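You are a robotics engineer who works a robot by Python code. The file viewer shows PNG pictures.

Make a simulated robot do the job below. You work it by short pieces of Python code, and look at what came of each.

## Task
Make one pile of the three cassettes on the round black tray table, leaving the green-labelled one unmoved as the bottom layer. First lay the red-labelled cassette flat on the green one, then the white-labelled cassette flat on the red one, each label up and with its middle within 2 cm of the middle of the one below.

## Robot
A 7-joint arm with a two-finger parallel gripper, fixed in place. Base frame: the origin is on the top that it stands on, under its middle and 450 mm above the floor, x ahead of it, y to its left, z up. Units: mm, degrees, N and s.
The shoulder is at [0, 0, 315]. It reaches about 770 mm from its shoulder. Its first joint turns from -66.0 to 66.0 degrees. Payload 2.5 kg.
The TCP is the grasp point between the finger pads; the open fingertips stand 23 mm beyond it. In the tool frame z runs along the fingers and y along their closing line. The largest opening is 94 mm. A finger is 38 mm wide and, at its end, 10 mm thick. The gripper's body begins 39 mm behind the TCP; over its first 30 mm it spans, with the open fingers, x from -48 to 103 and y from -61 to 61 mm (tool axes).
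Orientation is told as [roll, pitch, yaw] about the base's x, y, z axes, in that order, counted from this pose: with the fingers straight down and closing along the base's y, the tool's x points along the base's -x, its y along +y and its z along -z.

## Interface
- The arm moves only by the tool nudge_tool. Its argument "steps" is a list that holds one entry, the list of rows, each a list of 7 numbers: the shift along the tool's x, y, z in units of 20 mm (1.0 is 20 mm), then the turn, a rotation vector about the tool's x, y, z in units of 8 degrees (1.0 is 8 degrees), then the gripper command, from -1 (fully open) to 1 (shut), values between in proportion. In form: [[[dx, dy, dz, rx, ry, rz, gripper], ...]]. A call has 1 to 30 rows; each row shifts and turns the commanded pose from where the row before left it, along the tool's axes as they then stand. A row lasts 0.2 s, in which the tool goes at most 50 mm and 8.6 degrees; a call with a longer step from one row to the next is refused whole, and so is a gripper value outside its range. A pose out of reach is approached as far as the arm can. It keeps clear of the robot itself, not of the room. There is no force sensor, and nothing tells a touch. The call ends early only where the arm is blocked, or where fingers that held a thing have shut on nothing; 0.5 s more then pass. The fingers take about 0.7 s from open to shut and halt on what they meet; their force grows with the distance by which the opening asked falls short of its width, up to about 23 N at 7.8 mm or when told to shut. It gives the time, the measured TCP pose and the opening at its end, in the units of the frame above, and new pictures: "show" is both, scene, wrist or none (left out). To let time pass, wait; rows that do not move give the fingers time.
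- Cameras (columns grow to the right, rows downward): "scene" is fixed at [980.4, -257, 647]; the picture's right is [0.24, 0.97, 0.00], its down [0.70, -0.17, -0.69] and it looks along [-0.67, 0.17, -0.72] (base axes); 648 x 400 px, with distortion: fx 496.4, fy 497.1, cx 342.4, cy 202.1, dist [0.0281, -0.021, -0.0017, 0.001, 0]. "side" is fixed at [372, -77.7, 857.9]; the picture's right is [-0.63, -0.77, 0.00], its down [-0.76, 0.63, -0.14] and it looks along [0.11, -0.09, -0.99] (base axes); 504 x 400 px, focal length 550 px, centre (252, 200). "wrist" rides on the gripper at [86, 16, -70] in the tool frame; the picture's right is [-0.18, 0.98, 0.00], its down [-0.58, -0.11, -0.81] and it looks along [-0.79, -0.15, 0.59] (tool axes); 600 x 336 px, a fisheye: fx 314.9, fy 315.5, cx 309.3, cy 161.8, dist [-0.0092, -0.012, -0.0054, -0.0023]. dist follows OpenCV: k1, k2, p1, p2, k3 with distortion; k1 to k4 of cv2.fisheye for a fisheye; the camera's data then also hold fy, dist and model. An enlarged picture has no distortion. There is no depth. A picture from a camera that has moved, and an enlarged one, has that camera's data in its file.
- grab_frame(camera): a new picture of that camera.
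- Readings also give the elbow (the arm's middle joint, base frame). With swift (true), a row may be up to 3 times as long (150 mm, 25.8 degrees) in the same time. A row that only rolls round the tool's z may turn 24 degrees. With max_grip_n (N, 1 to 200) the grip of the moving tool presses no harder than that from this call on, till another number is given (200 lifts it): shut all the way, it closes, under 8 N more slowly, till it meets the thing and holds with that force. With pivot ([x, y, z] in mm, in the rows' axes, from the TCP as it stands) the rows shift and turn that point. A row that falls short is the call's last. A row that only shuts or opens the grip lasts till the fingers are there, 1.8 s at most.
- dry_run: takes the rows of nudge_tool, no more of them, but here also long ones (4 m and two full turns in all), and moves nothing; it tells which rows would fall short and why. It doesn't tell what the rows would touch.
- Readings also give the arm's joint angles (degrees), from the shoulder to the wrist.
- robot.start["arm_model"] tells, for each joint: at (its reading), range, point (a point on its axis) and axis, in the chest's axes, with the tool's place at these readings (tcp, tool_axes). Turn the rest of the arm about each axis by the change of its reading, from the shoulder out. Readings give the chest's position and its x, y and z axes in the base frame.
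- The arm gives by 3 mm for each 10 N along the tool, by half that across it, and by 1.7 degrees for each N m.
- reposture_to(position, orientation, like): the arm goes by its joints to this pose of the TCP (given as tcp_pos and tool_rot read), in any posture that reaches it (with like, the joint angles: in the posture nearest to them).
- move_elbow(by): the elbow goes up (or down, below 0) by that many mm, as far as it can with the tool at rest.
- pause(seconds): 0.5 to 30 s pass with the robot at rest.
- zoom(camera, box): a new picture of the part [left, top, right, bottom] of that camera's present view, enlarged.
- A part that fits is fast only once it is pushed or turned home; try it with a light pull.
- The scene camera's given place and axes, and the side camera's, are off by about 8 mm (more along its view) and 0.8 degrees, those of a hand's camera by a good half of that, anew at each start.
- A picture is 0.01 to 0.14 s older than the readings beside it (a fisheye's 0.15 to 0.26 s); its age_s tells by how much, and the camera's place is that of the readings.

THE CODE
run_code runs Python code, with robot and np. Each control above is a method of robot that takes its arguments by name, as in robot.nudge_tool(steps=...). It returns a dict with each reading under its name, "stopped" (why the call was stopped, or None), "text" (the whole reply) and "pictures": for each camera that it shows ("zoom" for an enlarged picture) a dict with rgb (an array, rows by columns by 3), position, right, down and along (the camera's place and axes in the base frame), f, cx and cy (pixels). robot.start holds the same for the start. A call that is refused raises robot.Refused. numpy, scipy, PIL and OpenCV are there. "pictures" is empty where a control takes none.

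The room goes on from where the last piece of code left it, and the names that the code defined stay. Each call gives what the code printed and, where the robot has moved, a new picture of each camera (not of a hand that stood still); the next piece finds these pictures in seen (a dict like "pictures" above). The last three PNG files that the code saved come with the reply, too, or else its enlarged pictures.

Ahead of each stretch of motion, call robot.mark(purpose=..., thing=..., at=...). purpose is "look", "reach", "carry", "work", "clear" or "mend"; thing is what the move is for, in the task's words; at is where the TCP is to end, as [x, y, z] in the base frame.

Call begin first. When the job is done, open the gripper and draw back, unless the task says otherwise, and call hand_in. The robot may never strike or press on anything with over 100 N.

Request:
begin()

```text
The code runs in /workdir/runs/start0.
time_s: 0.0
tcp_pos: [359.9, 75.6, 284.8]
tool_rot: [-0.1, 0.1, 0.0]
finger_gap: 93.9
joint angles: [-12.6, 14.6, -0.9, 108.9, 0.3, 56.5, 11.6]
elbow: [100.3, 21.8, 598.5]
chest position: [-1.2, -0.4, 314.1]
chest axes: [[1.0, 0.0, 0.0], [0.0, 1.0, 0.0], [0.0, 0.0, 1.0]]
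at 0 s; pictures: scene, wrist, side
```

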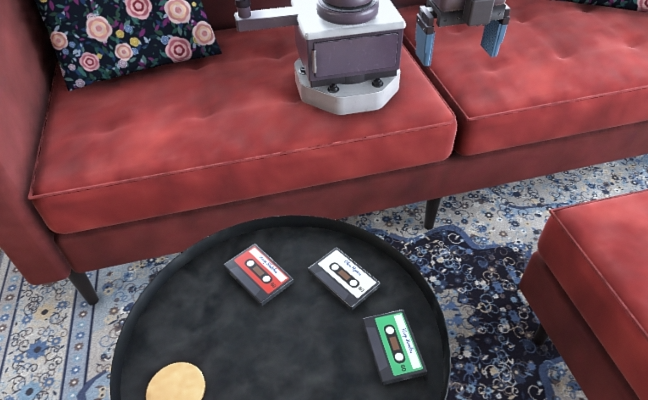

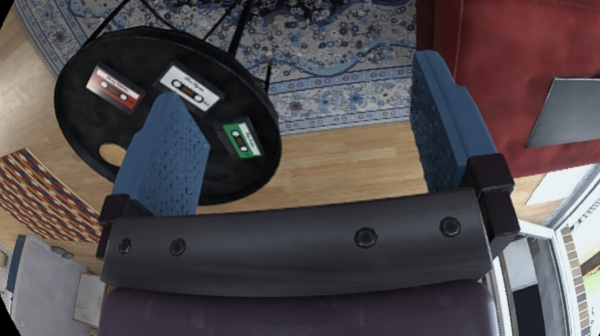

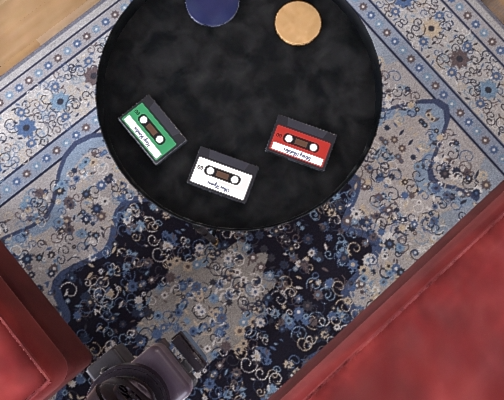

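```python
print(robot.start.keys())
print(robot.start['arm_model'])
for k,v in robot.start['pictures'].items():
    print(k,{a:b for a,b in v.items() if a!='rgb'})
from PIL import Image
z1=robot.zoom(camera='side',box=[100,70,360,230])
z2=robot.zoom(camera='scene',box=[200,220,460,400])
for z in (z1,z2):
    print(z['text']); print({a:b for a,b in z['pictures']['zoom'].items() if a!='rgb'}, z['pictures']['zoom']['rgb'].shape)
```

```text
dict_keys(['stopped', 'text', 'time_s', 'tcp_pos', 'tool_rot', 'finger_gap', 'joint angles', 'elbow', 'chest position', 'chest axes', 'pictures', 'arm_model'])
{'at': [-12.61, 14.62, -0.93, 108.89, 0.28, 56.49, 11.56], 'range': [[-64.0, 64.0], [-84.0, 118.0], [-147.0, 147.0], [2.0, 147.0], [-164.0, 164.0], [-115.0, 115.0], [-172.0, 172.0]], 'point': [[0.0, 0.0, -115.0], [0.0, 0.0, 0.0], [22.2, 5.0, 87.1], [99.8, 21.9, 283.4], [193.0, 41.1, 253.2], [359.7, 75.1, 140.6], [359.7, 75.1, 76.6]], 'axis': [[0.0, 0.0, -1.0], [-0.2183, 0.9759, 0.0], [0.2464, 0.0551, 0.9676], [-0.203, 0.9792, -0.0041], [0.8169, 0.167, -0.5521], [-0.2003, 0.9797, 0.0], [0.0, 0.0, -1.0]], 'slides': [False, False, False, False, False, False, False], 'tcp': [359.7, 75.1, -30.4], 'tool_axes': [[-1.0, 0.0, 0.0], [0.0, 1.0, 0.0], [0.0, 0.0, -1.0]]}
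scene {'position': array([ 980.4, -257. ,  647. ]), 'right': array([0.2386, 0.9711, 0.    ]), 'down': array([ 0.7005, -0.1721, -0.6925]), 'along': array([-0.6725,  0.1652, -0.7214]), 'f': 496.4, 'cx': 342.4, 'cy': 202.1, 'fy': 497.1, 'dist': array([ 0.0281, -0.021 , -0.0017,  0.001 ,  0.    ]), 'model': 'radial', 'age_s': 0.106}
wrist {'position': array([273.3,  91.4, 353.7]), 'right': array([1.830e-01, 9.831e-01, 2.000e-04]), 'down': array([ 0.5804, -0.1081,  0.8072]), 'along': array([ 0.7935, -0.1475, -0.5903]), 'f': 314.9, 'cx': 309.3, 'cy': 161.8, 'fy': 315.5, 'dist': array([-0.0092, -0.012 , -0.0054, -0.0023]), 'model': 'fisheye', 'age_s': 0.172}
side {'position': array([372. , -77.7, 857.9]), 'right': array([-0.6345, -0.7729,  0.    ]), 'down': array([-0.7648,  0.6279, -0.1444]), 'along': array([ 0.1116, -0.0916, -0.9895]), 'f': 549.5, 'cx': 252.0, 'cy': 200.0, 'age_s': 0.097}
1.94 times; it has an f, cx and cy of its own
{'position': array([372. , -77.7, 857.9]), 'right': array([-0.6345, -0.7729,  0.    ]), 'down': array([-0.7648,  0.6279, -0.1444]), 'along': array([ 0.1116, -0.0916, -0.9895]), 'f': 1065.2, 'cx': 294.6, 'cy': 296.9, 'age_s': 0.097} (400, 504, 3)
2.22 times; it has an f, cx and cy of its own
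{'position': array([ 980.4, -257. ,  647. ]), 'right': array([0.2386, 0.9711, 0.    ]), 'down': array([ 0.7005, -0.1721, -0.6925]), 'along': array([-0.6725,  0.1652, -0.7214]), 'f': 1100.8, 'cx': 351.5, 'cy': -39.8, 'age_s': 0.106} (398, 648, 3)
at 0 s; pictures: 002_zoom.png, 003_zoom.png
```

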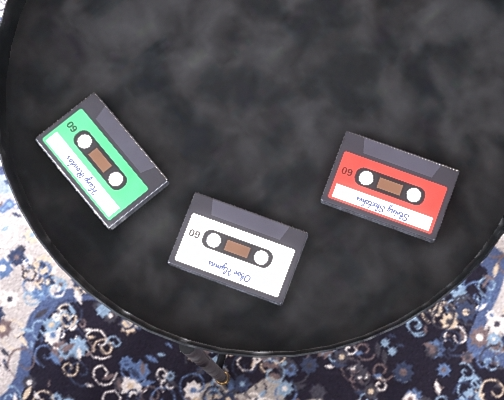

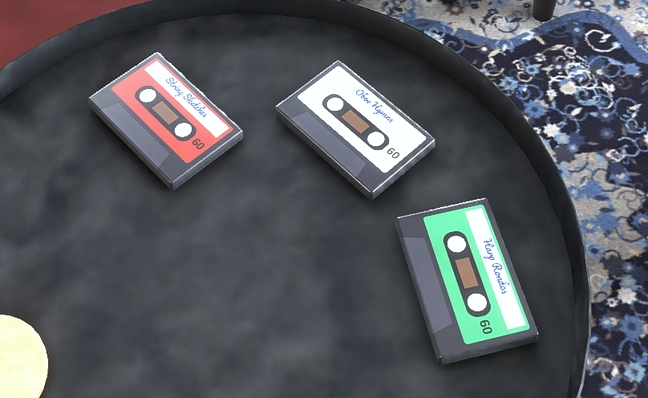

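```python
Z={}
def zz(cam,box,name):
    z=robot.zoom(camera=cam,box=box)['pictures']['zoom']; Z[name]=z
    im=Image.fromarray(z['rgb']); im=im.resize((im.width*2,im.height*2),Image.BICUBIC); im.save(name+'.png')
    print(name,z['f'],z['cx'],z['cy'],z['rgb'].shape)
zz('side',[102,90,203,170],'sg')
zz('side',[172,135,273,215],'sw')
zz('side',[250,103,351,183],'sr')
```

```text
sg 2742.0 748.5 549.3 (400, 504, 3)
sw 2742.0 399.2 324.8 (400, 504, 3)
sr 2742.0 10.0 484.4 (400, 504, 3)
at 0 s; pictures: sg.png, sw.png, sr.png
```

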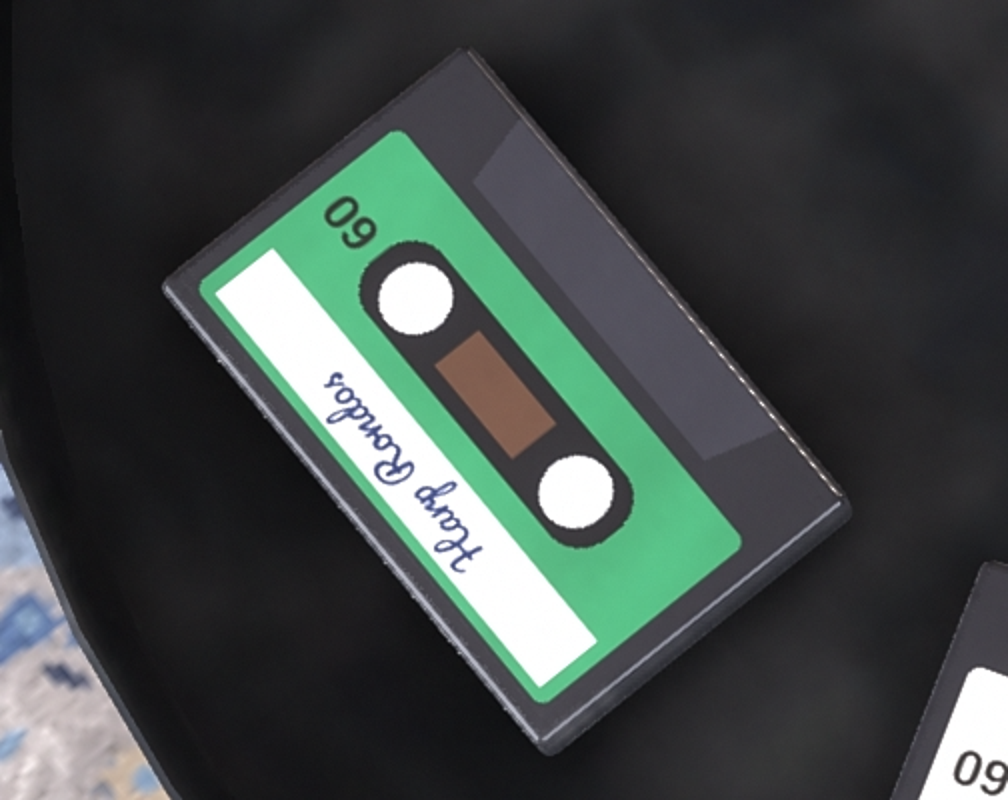

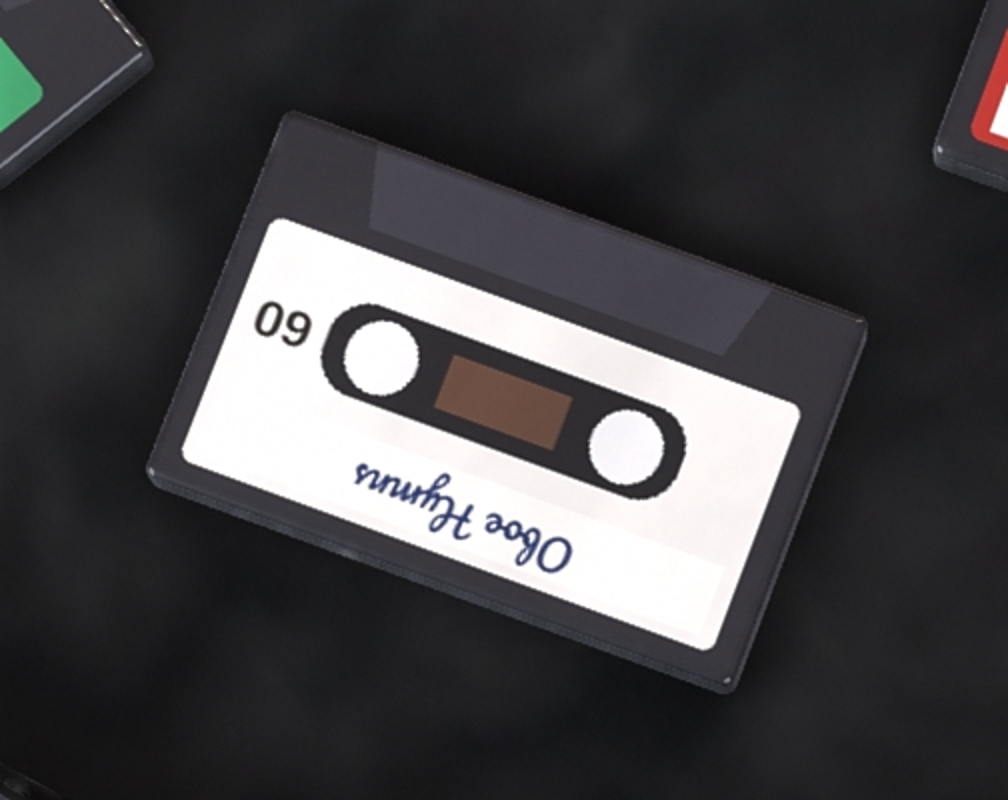

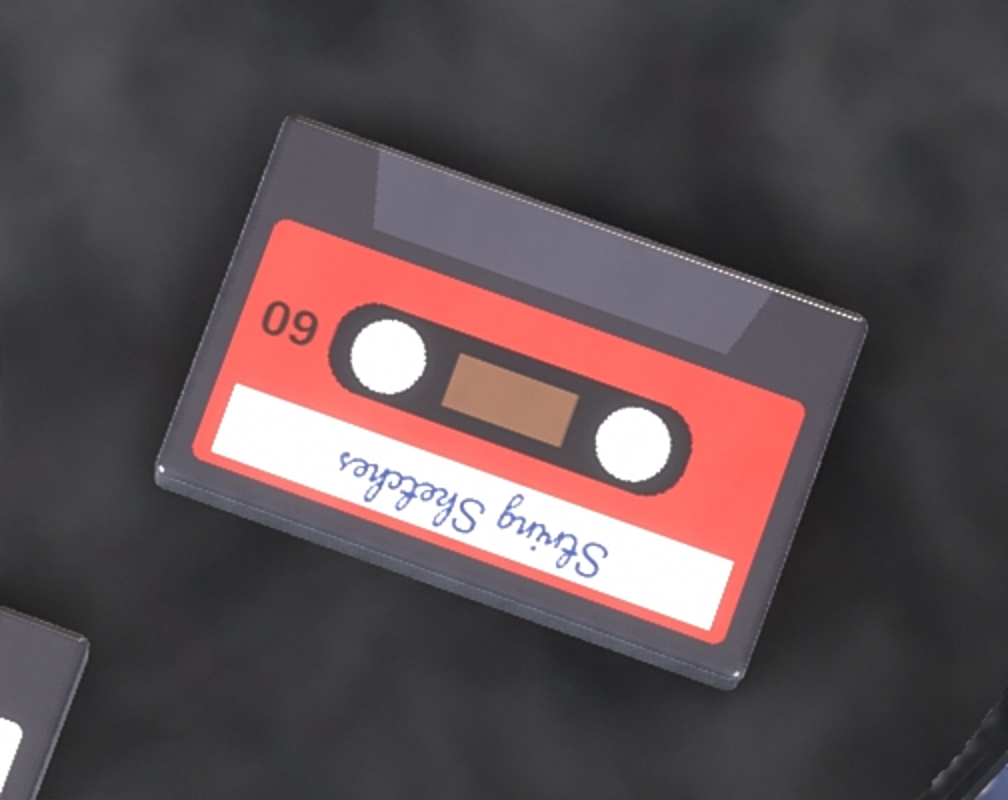

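```python
zz('scene',[320,300,466,390],'cg')
zz('scene',[280,238,410,318],'cw')
zz('scene',[195,235,325,315],'cr')
```

```text
cg 2200.5 100.5 -432.7 (398, 648, 3)
cw 2472.7 311.1 -178.8 (398, 648, 3)
cr 2472.7 733.9 -163.7 (398, 648, 3)
at 0 s; pictures: cg.png, cw.png, cr.png
```

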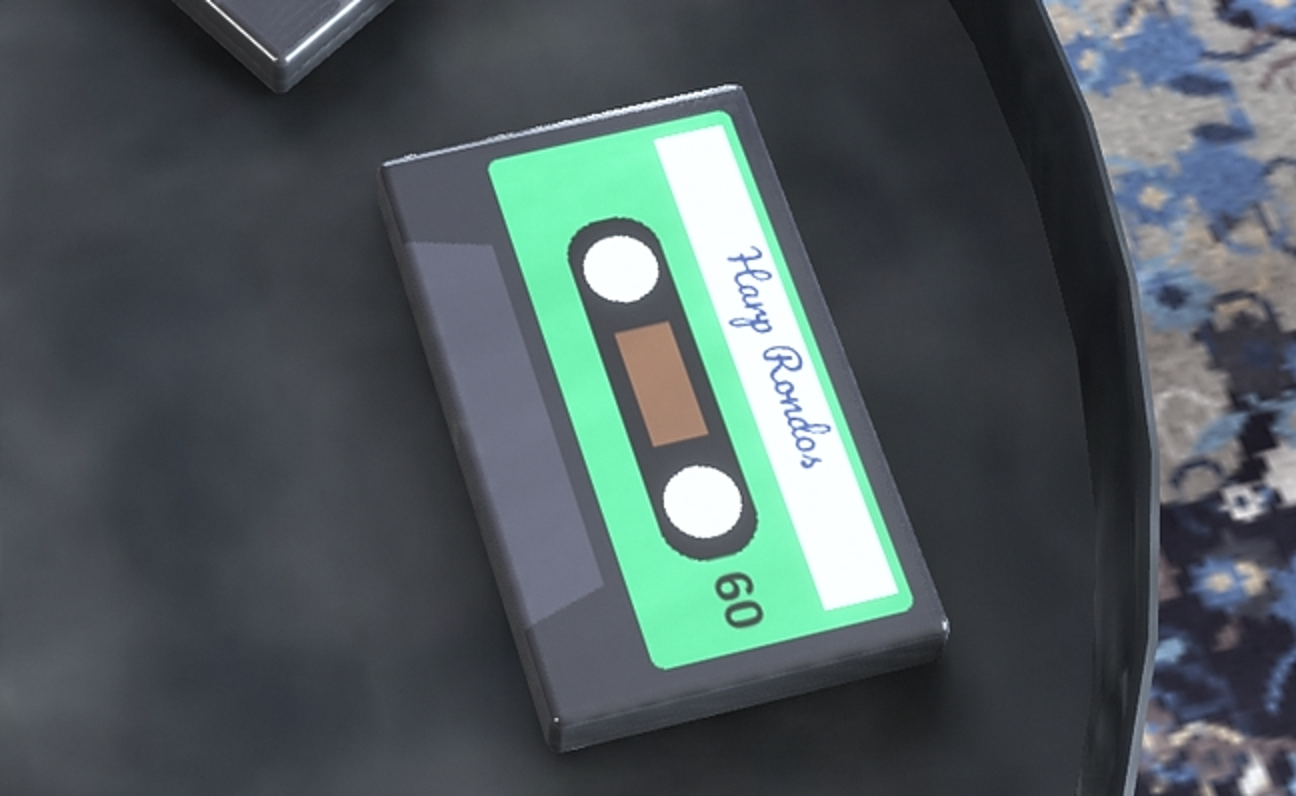

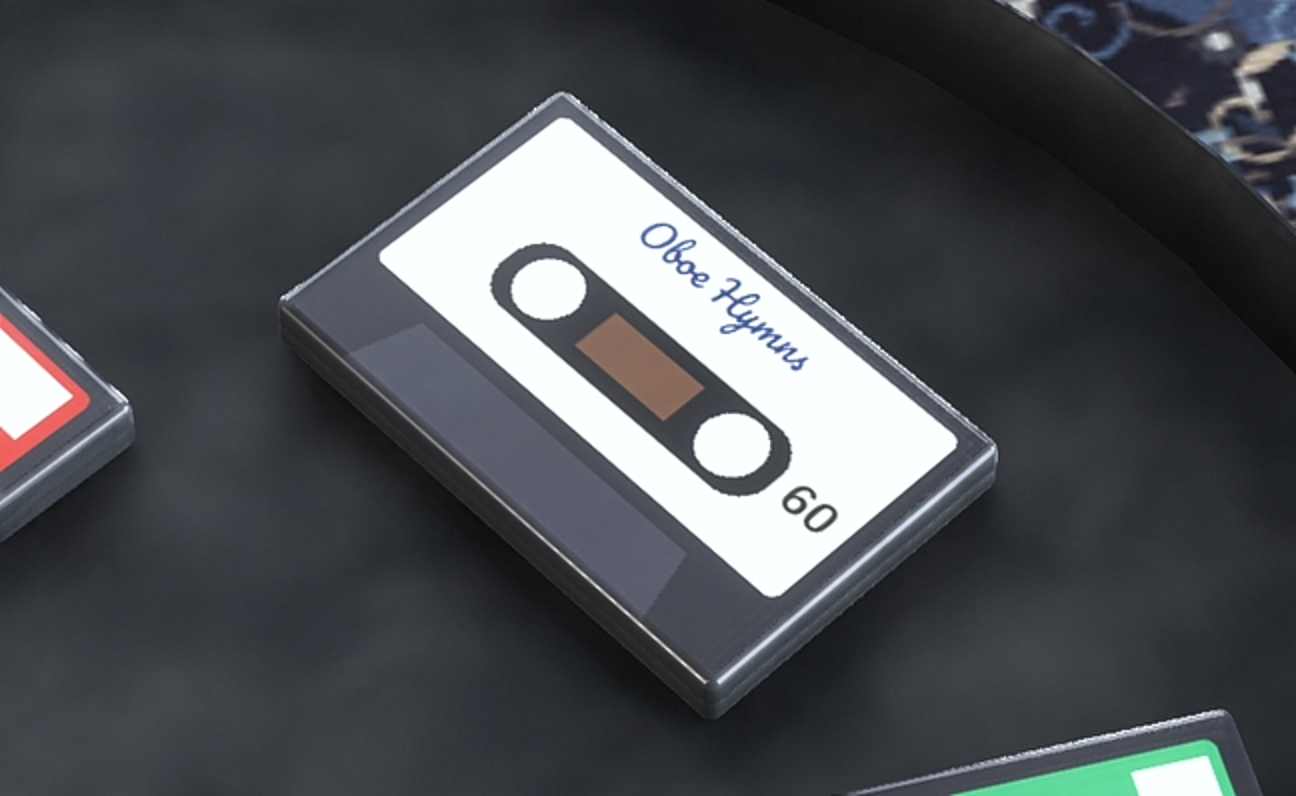

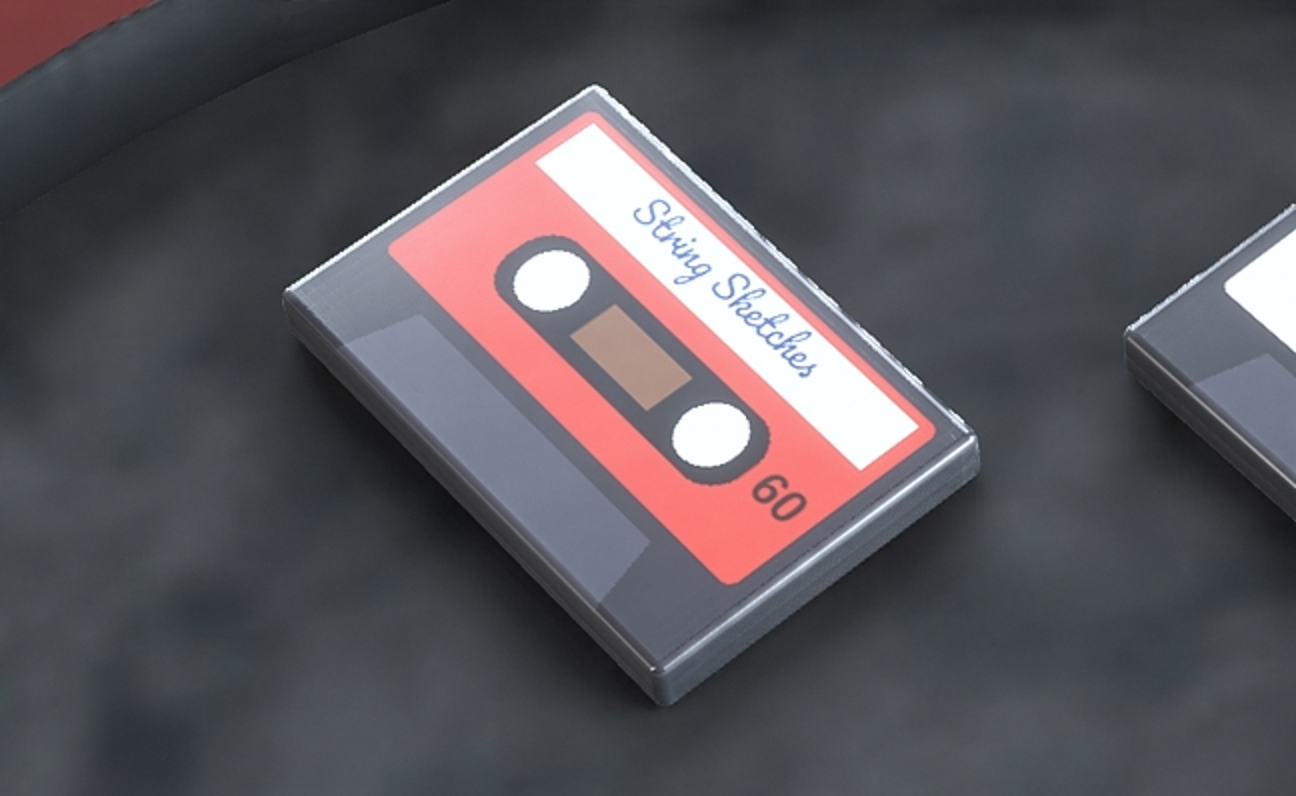

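```python
def ray(c,u,v):
    d=c['along']+c['right']*(u-c['cx'])/c['f']+c['down']*(v-c['cy'])/c.get('fy',c['f'])
    return np.array(c['position'],float), d/np.linalg.norm(d)
def tri(rs):
    A=np.zeros((3,3));b=np.zeros(3)
    for o,d in rs:
        M=np.eye(3)-np.outer(d,d);A+=M;b+=M@o
    p=np.linalg.solve(A,b)
    return p,[np.linalg.norm(np.cross(p-o,d)) for o,d in rs]
# hubA, hubB, TL, TR, BR, BL (2x pixel)
obs={'sg':[(576,492),(416,298),(543,745),(162,286),(466,46),(846,497)],
'cg':[(621,269),(702,501),(740,84),(950,630),(555,725),(379,164)],
'sw':[(626,447),(381,358),(733,687),(146,473),(290,110),(868,319)],
'cw':[(548,289),(732,445),(564,90),(999,447),(711,688),(278,300)],
'sr':[(633,444),(388,356),(739,679),(155,470),(288,114),(868,318)],
'cr':[(552,280),(711,434),(595,83),(978,435),(660,676),(282,292)]}
for k in 'gwr':
    P=[]
    for a,b in zip(obs['s'+k],obs['c'+k]):
        p,e=tri([ray(Z['s'+k],a[0]/2,a[1]/2),ray(Z['c'+k],b[0]/2,b[1]/2)])
        P.append(p);print(k,p.round(1),np.round(e,1))
    P=np.array(P)
    print('hub',np.linalg.norm(P[0]-P[1]),'sides',[round(np.linalg.norm(P[2+i]-P[2+(i+1)%4]),1) for i in range(4)],'c',P[2:].mean(0), 'ang',np.degrees(np.arctan2(*(P[1]-P[0])[1::-1])))
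zz('wrist',[70,50,280,168],'w0')
zz('scene',[390,0,540,92],'cgrip')
zz('side',[70,290,210,400],'sgrip')
```

```text
g [ 640.6 -104.    -4.1] [1.5 1.5]
g [ 682.5 -103.8   -4.1] [1.5 1.5]
g [611.4 -73.9  -4.9] [1.8 1.8]
g [711.1 -73.   -5.9] [1.7 1.7]
g [ 711.4 -136.5   -5.4] [1.2 1.2]
g [ 612.2 -137.3   -4.2] [1.4 1.4]
hub 41.97659918185725 sides [np.float64(99.7), np.float64(63.5), np.float64(99.2), np.float64(63.4)] c [ 661.53865055 -105.1656828    -5.09730021] ang 0.16473834122288547
w [ 512.1 -155.6   -3. ] [1.3 1.3]
w [ 548.3 -134.4   -3.3] [1.4 1.4]
w [ 471.7 -143.9   -4.2] [1.8 1.8]
w [557.9 -93.6  -4.5] [1.6 1.6]
w [ 589.6 -148.6   -4.4] [1.4 1.4]
w [ 503.7 -198.6   -3.1] [1.4 1.4]
hub 41.946669710791 sides [np.float64(99.9), np.float64(63.5), np.float64(99.4), np.float64(63.4)] c [ 530.71351728 -146.17829957   -4.02872934] ang 30.379748787731394
r [ 472.5 -286.6   -2. ] [0.9 0.9]
r [ 508.7 -265.6   -2.3] [0.9 0.9]
r [ 432.5 -275.    -2.6] [0.9 0.9]
r [ 518.2 -224.6   -3.3] [1. 1.]
r [ 550.2 -279.3   -3.8] [0.9 0.9]
r [ 464.4 -329.5   -2.2] [0.8 0.8]
hub 41.84137621547291 sides [np.float64(99.4), np.float64(63.3), np.float64(99.5), np.float64(63.2)] c [ 491.32714757 -277.08608589   -2.96580228] ang 30.175939486365806
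w0 636.8 659.2 445.6 (600, 600, 3)
cgrip 2158.9 -205.7 872.0 (398, 648, 3)
sgrip 1978.2 655.2 -320.0 (400, 504, 3)
at 0 s; pictures: w0.png, cgrip.png, sgrip.png
```

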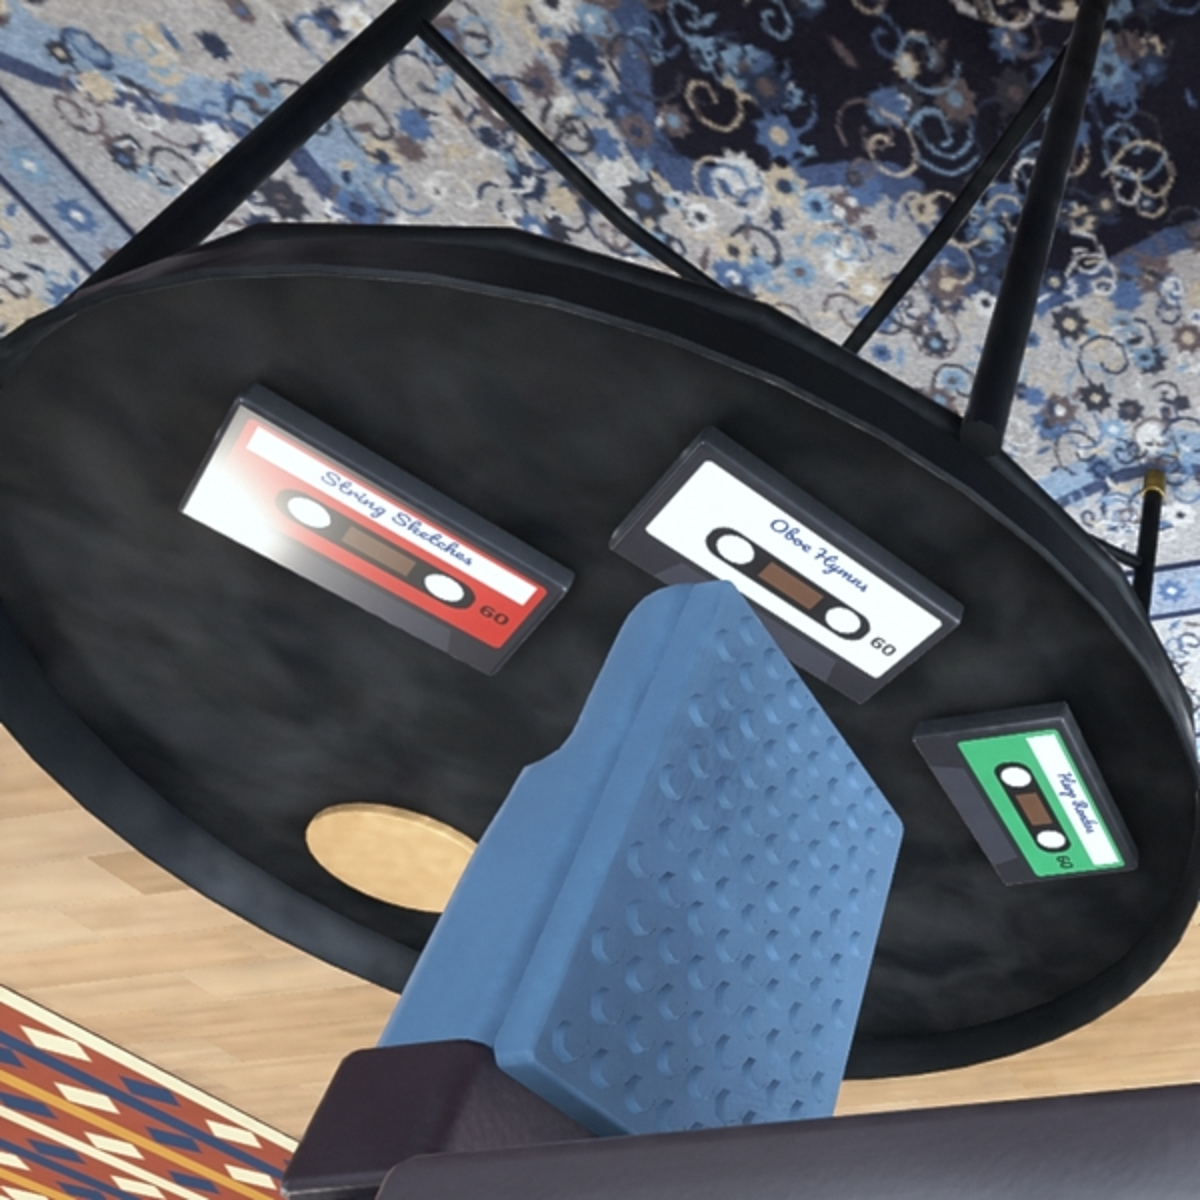

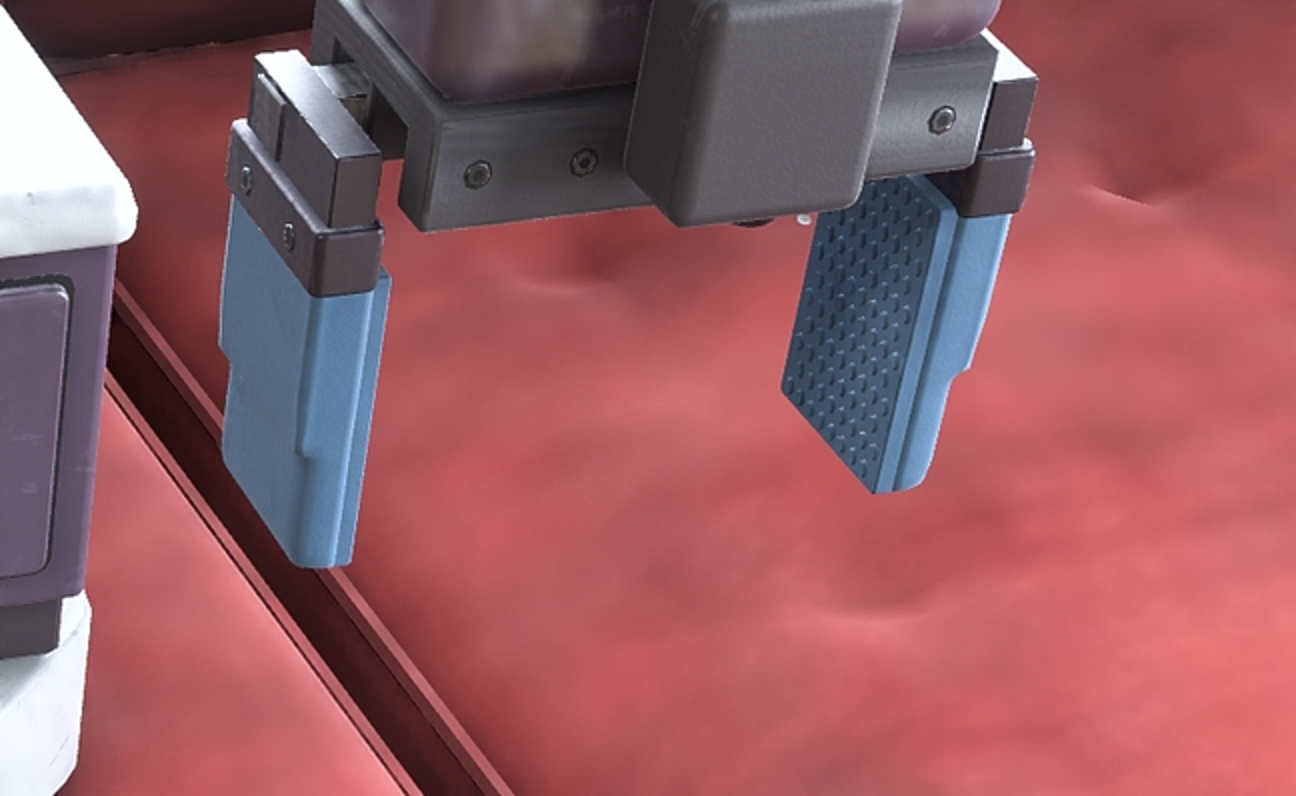

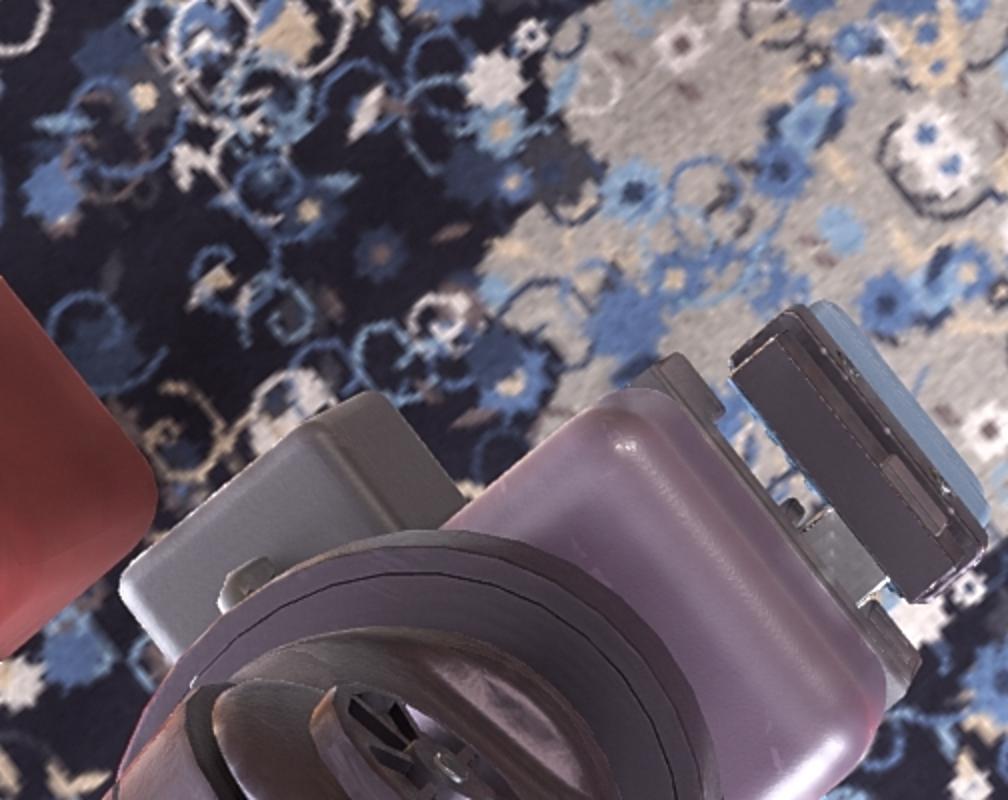

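```python
from scipy.spatial.transform import Rotation as Rot, Slerp
R0=np.diag([-1.,1,-1])
def Rof(rpy): return Rot.from_euler('xyz',rpy,degrees=True).as_matrix()@R0
def rpy_of(R): return Rot.from_matrix(R@R0.T).as_euler('xyz',degrees=True)
def Rg(yaw,tilt,flip):
    R=Rot.from_euler('z',yaw,degrees=True).as_matrix()@Rot.from_euler('y',-tilt,degrees=True).as_matrix()@R0
    if flip: R=R@np.diag([-1.,-1,1])
    return R
def row(p0,Ra,p1,Rb,g):
    return list(Ra.T@(np.array(p1)-np.array(p0))/20)+list(np.degrees(Rot.from_matrix(Ra.T@Rb).as_rotvec())/8)+[g]
st=robot.start
p=np.array(st['tcp_pos']);R=Rof(st['tool_rot'])
def dry(wps,p=p,R=R):
    rows=[]
    for q,S in wps:
        rows.append([float(x) for x in row(p,R,q,S,-1)]);p,R=np.array(q,float),S
    return robot.dry_run(steps=[rows])
for flip,t,off in [(0,25,16),(0,20,30),(1,35,0),(1,40,0),(1,30,12)]:
    u=np.array([np.cos(np.radians(30.2)),np.sin(np.radians(30.2)),0])
    r=np.array([491,-277,16])-off*u; g=np.array([661.5-off,-105,28])
    up=np.array([0,0,60])
    d=dry([(r+up,Rg(30.2,t,flip)),(r,Rg(30.2,t,flip)),(r+up,Rg(30.2,t,flip)),(g+up,Rg(0,t,flip)),(g,Rg(0,t,flip))])
    print(flip,t,off,d)
zz('scene',[100,200,460,400],'ctray')
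zz('side',[80,0,400,254],'stray')
```

```text
0 25 16 {'stopped': None, 'text': 'every row is in reach', 'every row is in reach': '', 'pictures': {}}
0 20 30 {'stopped': None, 'text': 'every row is in reach', 'every row is in reach': '', 'pictures': {}}
1 35 0 {'stopped': None, 'text': 'every row is in reach', 'every row is in reach': '', 'pictures': {}}
1 40 0 {'stopped': None, 'text': 'every row is in reach', 'every row is in reach': '', 'pictures': {}}
1 30 12 {'stopped': None, 'text': 'every row is in reach', 'every row is in reach': '', 'pictures': {}}
ctray 896.6 435.9 22.6 (398, 648, 3)
stray 865.3 270.9 315.0 (400, 504, 3)
at 0 s; pictures: scene, wrist, side, ctray.png, stray.png
```

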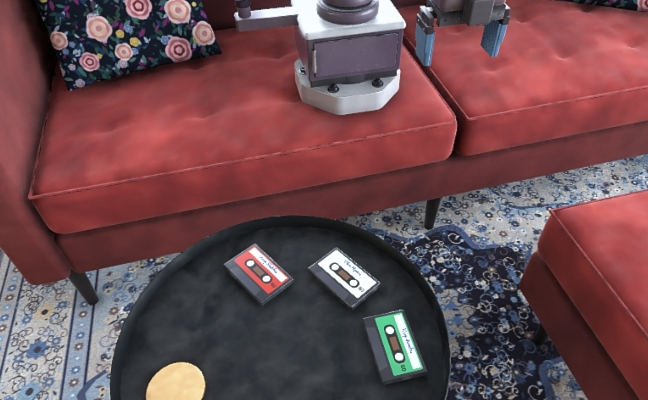

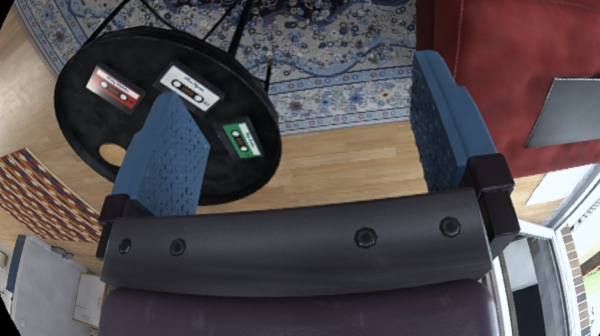

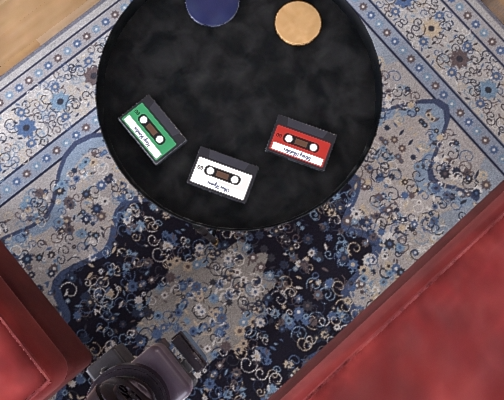

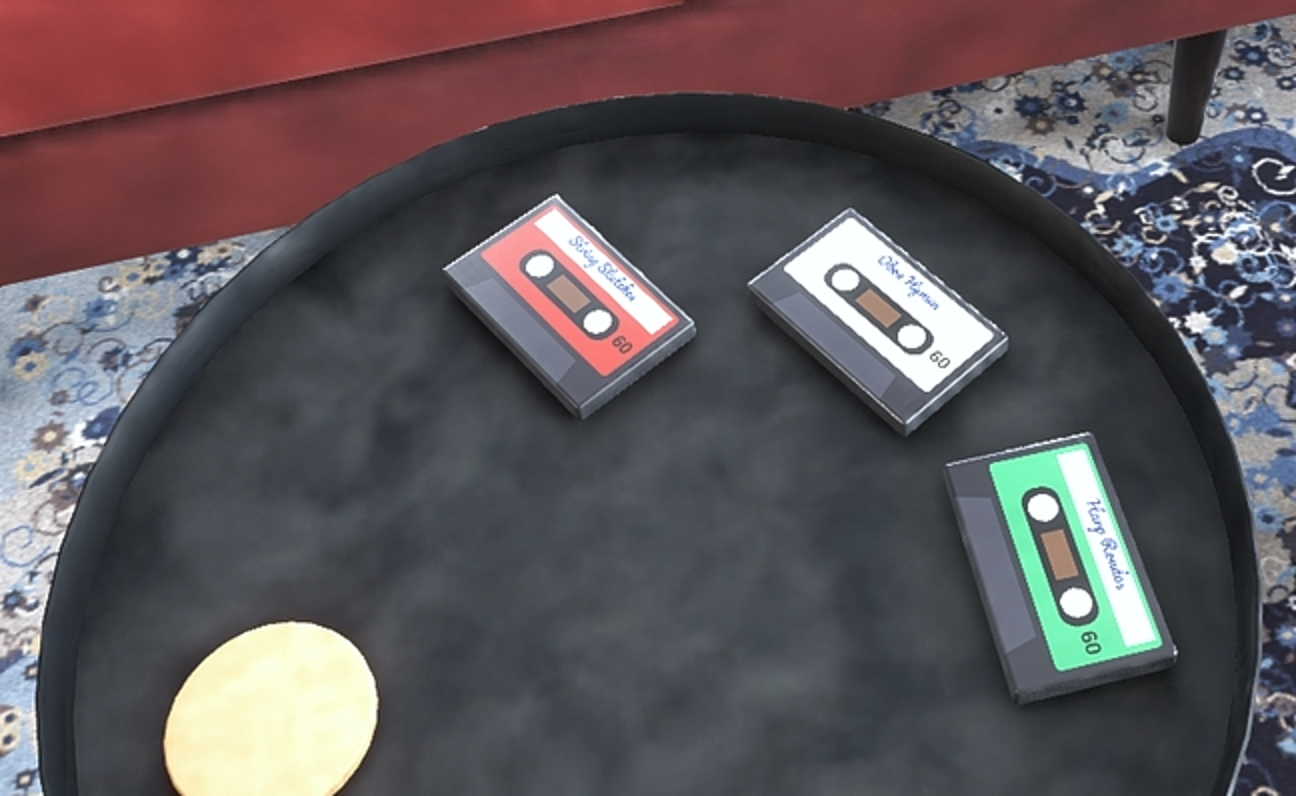

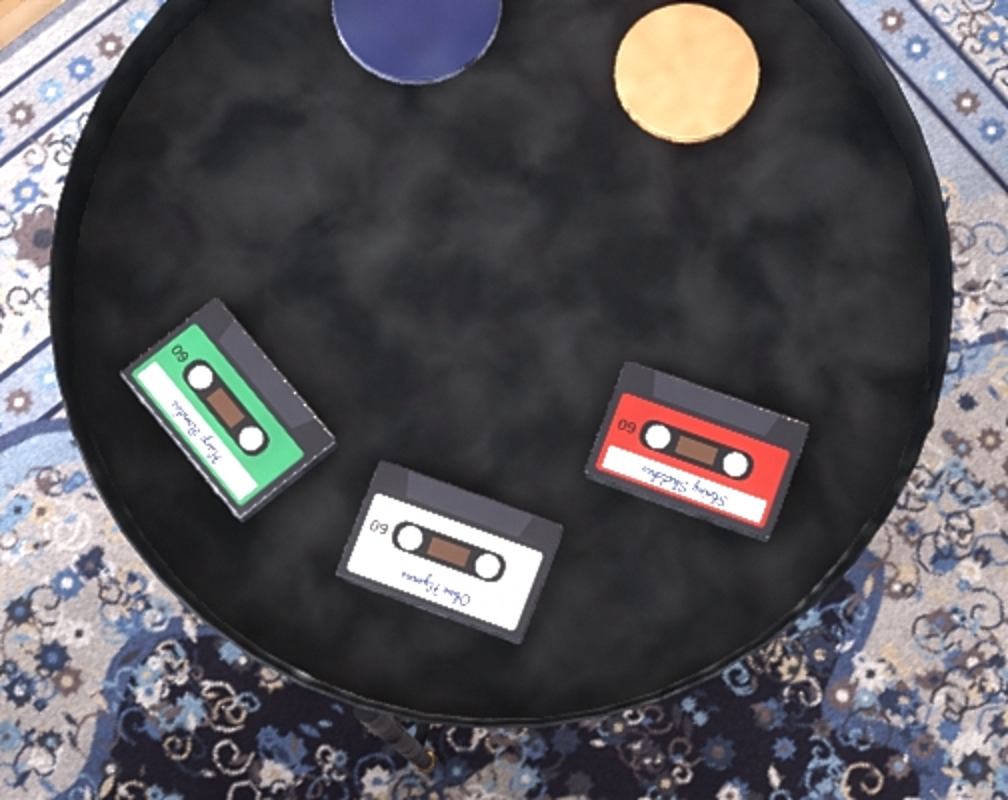

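```python
from scipy.optimize import least_squares
def onz(c,u,v,z):
    o,d=ray(c,u,v);return o+d*(z-o[2])/d[2]
rim={'ctray':[(38,700),(92,470),(200,303),(300,218),(485,128),(680,93),(850,109),(1000,172),(1140,305),(1220,450),(1260,620),(1240,780)],
'stray':[(50,280),(85,85),(135,0),(85,470),(200,632),(350,702),(520,725),(700,688),(860,555),(930,425),(952,270),(915,110),(845,0)]}
def f(x):
    return [np.linalg.norm(onz(Z[k],u/2,v/2,x[2])[:2]-x[:2])-x[3] for k in rim for u,v in rim[k]]
s=least_squares(f,[620,-270,20,240]);print(s.x,np.round(s.fun,1))
for flip in (0,1):
  for t in (10,15,20,25,30,35):
    out=[]
    for off in (-10,0,10,20,30):
        u=np.array([np.cos(np.radians(30.2)),np.sin(np.radians(30.2)),0])
        r=np.array([491,-277,16])-off*u; g=np.array([661.5-off,-105,28])
        d=dry([(r+up,Rg(30.2,t,flip)),(r,Rg(30.2,t,flip)),(r+up,Rg(30.2,t,flip)),(g+up,Rg(0,t,flip)),(g,Rg(0,t,flip))])
        out.append(d['text'].startswith('every'))
        if off==0 and not out[-1]: print(d['text'])
    print(flip,t,out)
am=st['arm_model'];ch=np.array(st['chest position'])
def fk(q):
    T=np.eye(4);pts=[]
    for i in range(7):
        a=np.array(am['axis'][i]);a=a/np.linalg.norm(a);pt=np.array(am['point'][i])
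        pts.append(T[:3,:3]@pt+T[:3,3]+[0,0,315])
        M=np.eye(4);M[:3,:3]=Rot.from_rotvec(a*np.radians(q[i]-am['at'][i])).as_matrix();M[:3,3]=pt-M[:3,:3]@pt
        T=T@M
    return T[:3,:3]@am['tcp']+T[:3,3]+[0,0,315],T[:3,:3]@np.array(am['tool_axes']).T,pts
for e in (2,10,20,30,40):
    print(e,np.linalg.norm(fk([0,0,0,e,0,0,0])[2][5]-[0,0,315]))
```

```text
[ 625.2269768  -256.17693294   11.57099969  232.73561313] [-3.9 -2.7  1.1  1.1 -0.2  0.5  1.9  0.2 -5.1 -5.  -0.4  0.8 -4.9  3.3
  7.1 -1.6  4.2 -0.2  0.1  4.   0.9 -0.1 -0.9 -0.5  0.3]
would fall short: row 4, 5 (row 4: the arm is stretched; short by 84.0 mm and 10.0 degrees; no clear posture reaches the last pose from here)
0 10 [False, False, False, False, False]
would fall short: row 4, 5 (row 4: the arm is stretched; short by 57.0 mm and 7.0 degrees; no clear posture reaches the last pose from here)
0 15 [False, False, False, False, False]
would fall short: row 4, 5 (row 4: joint 4 at its end (1 is at the shoulder); short by 24.0 mm and 3.0 degrees; no clear posture reaches the last pose from here)
0 20 [False, False, False, False, True]
would fall short: row 5 (row 5: the arm is stretched; short by 41.0 mm and 0.0 degrees; no clear posture reaches the last pose from here)
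0 25 [False, False, True, True, True]
0 30 [False, True, True, True, True]
0 35 [True, True, True, True, True]
would fall short: row 4, 5 (row 4: the arm is stretched; short by 76.0 mm and 10.0 degrees; no clear posture reaches the last pose from here)
1 10 [False, False, False, False, False]
would fall short: row 4, 5 (row 4: the arm is stretched; short by 50.0 mm and 6.0 degrees; no clear posture reaches the last pose from here)
1 15 [False, False, False, False, False]
would fall short: row 4, 5 (row 4: the arm is stretched; short by 20.0 mm and 2.0 degrees; no clear posture reaches the last pose from here)
1 20 [False, False, False, True, True]
would fall short: row 5 (row 5: the arm is stretched; short by 40.0 mm and 0.0 degrees; no clear posture reaches the last pose from here)
1 25 [False, False, True, True, True]
1 30 [False, True, True, True, True]
1 35 [True, True, True, True, True]
2 600.9104432841083
10 602.5328031189127
20 600.4331708713431
30 593.7638796925797
40 582.5756869172543
at 0 s; pictures: scene, wrist, side
```

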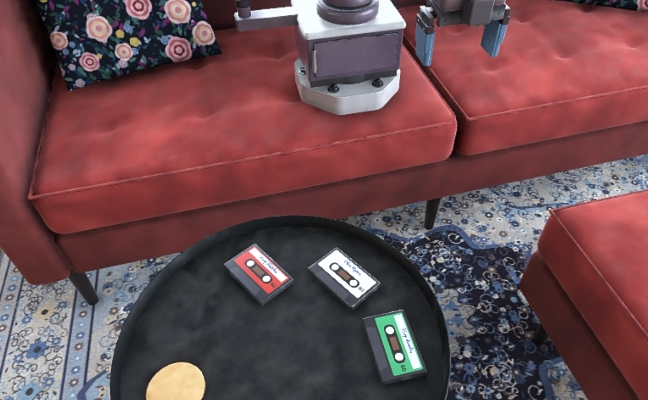

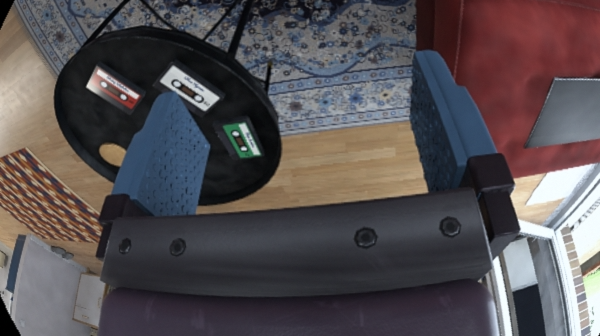

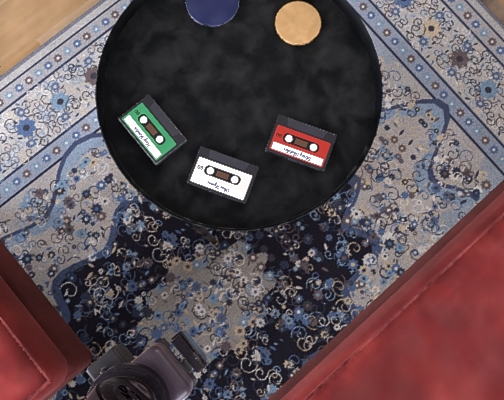

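```python
zz('wrist',[380,30,520,200],'w0r')
zz('wrist',[100,70,240,220],'w0l')
def proj(c,P):
    d=np.array(P)-c['position']
    return np.array([c['cx']+c['f']*(d@c['right'])/(d@c['along']),c['cy']+c.get('fy',c['f'])*(d@c['down'])/(d@c['along'])])
for n in ('w0r','w0l','w0','cgrip'):
    print(n,Z[n]['along'],[(sx,sy,(2*proj(Z[n],p+R@[19*sx,47*sy,23])).round()) for sx in(1,-1) for sy in (1,-1)])
```

```text
w0r 870.4 -179.2 473.1 (600, 600, 3)
w0l 1000.0 823.6 368.6 (600, 600, 3)
w0r [ 0.7935 -0.1475 -0.5903] [(1, 1, array([366., 299.])), (1, -1, array([-1094.,   529.])), (-1, 1, array([293., 733.])), (-1, -1, array([-861.,  874.]))]
w0l [ 0.7935 -0.1475 -0.5903] [(1, 1, array([2479.,   -6.])), (1, -1, array([803., 257.])), (-1, 1, array([2395.,  492.])), (-1, -1, array([1070.,  655.]))]
w0 [ 0.7935 -0.1475 -0.5903] [(1, 1, array([1848.,  418.])), (1, -1, array([781., 586.])), (-1, 1, array([1795.,  735.])), (-1, -1, array([951., 839.]))]
cgrip [-0.6725  0.1652 -0.7214] [(1, 1, array([799., 363.])), (1, -1, array([302., 426.])), (-1, 1, array([893., 470.])), (-1, -1, array([380., 538.]))]
at 0 s; pictures: w0r.png, w0l.png
```

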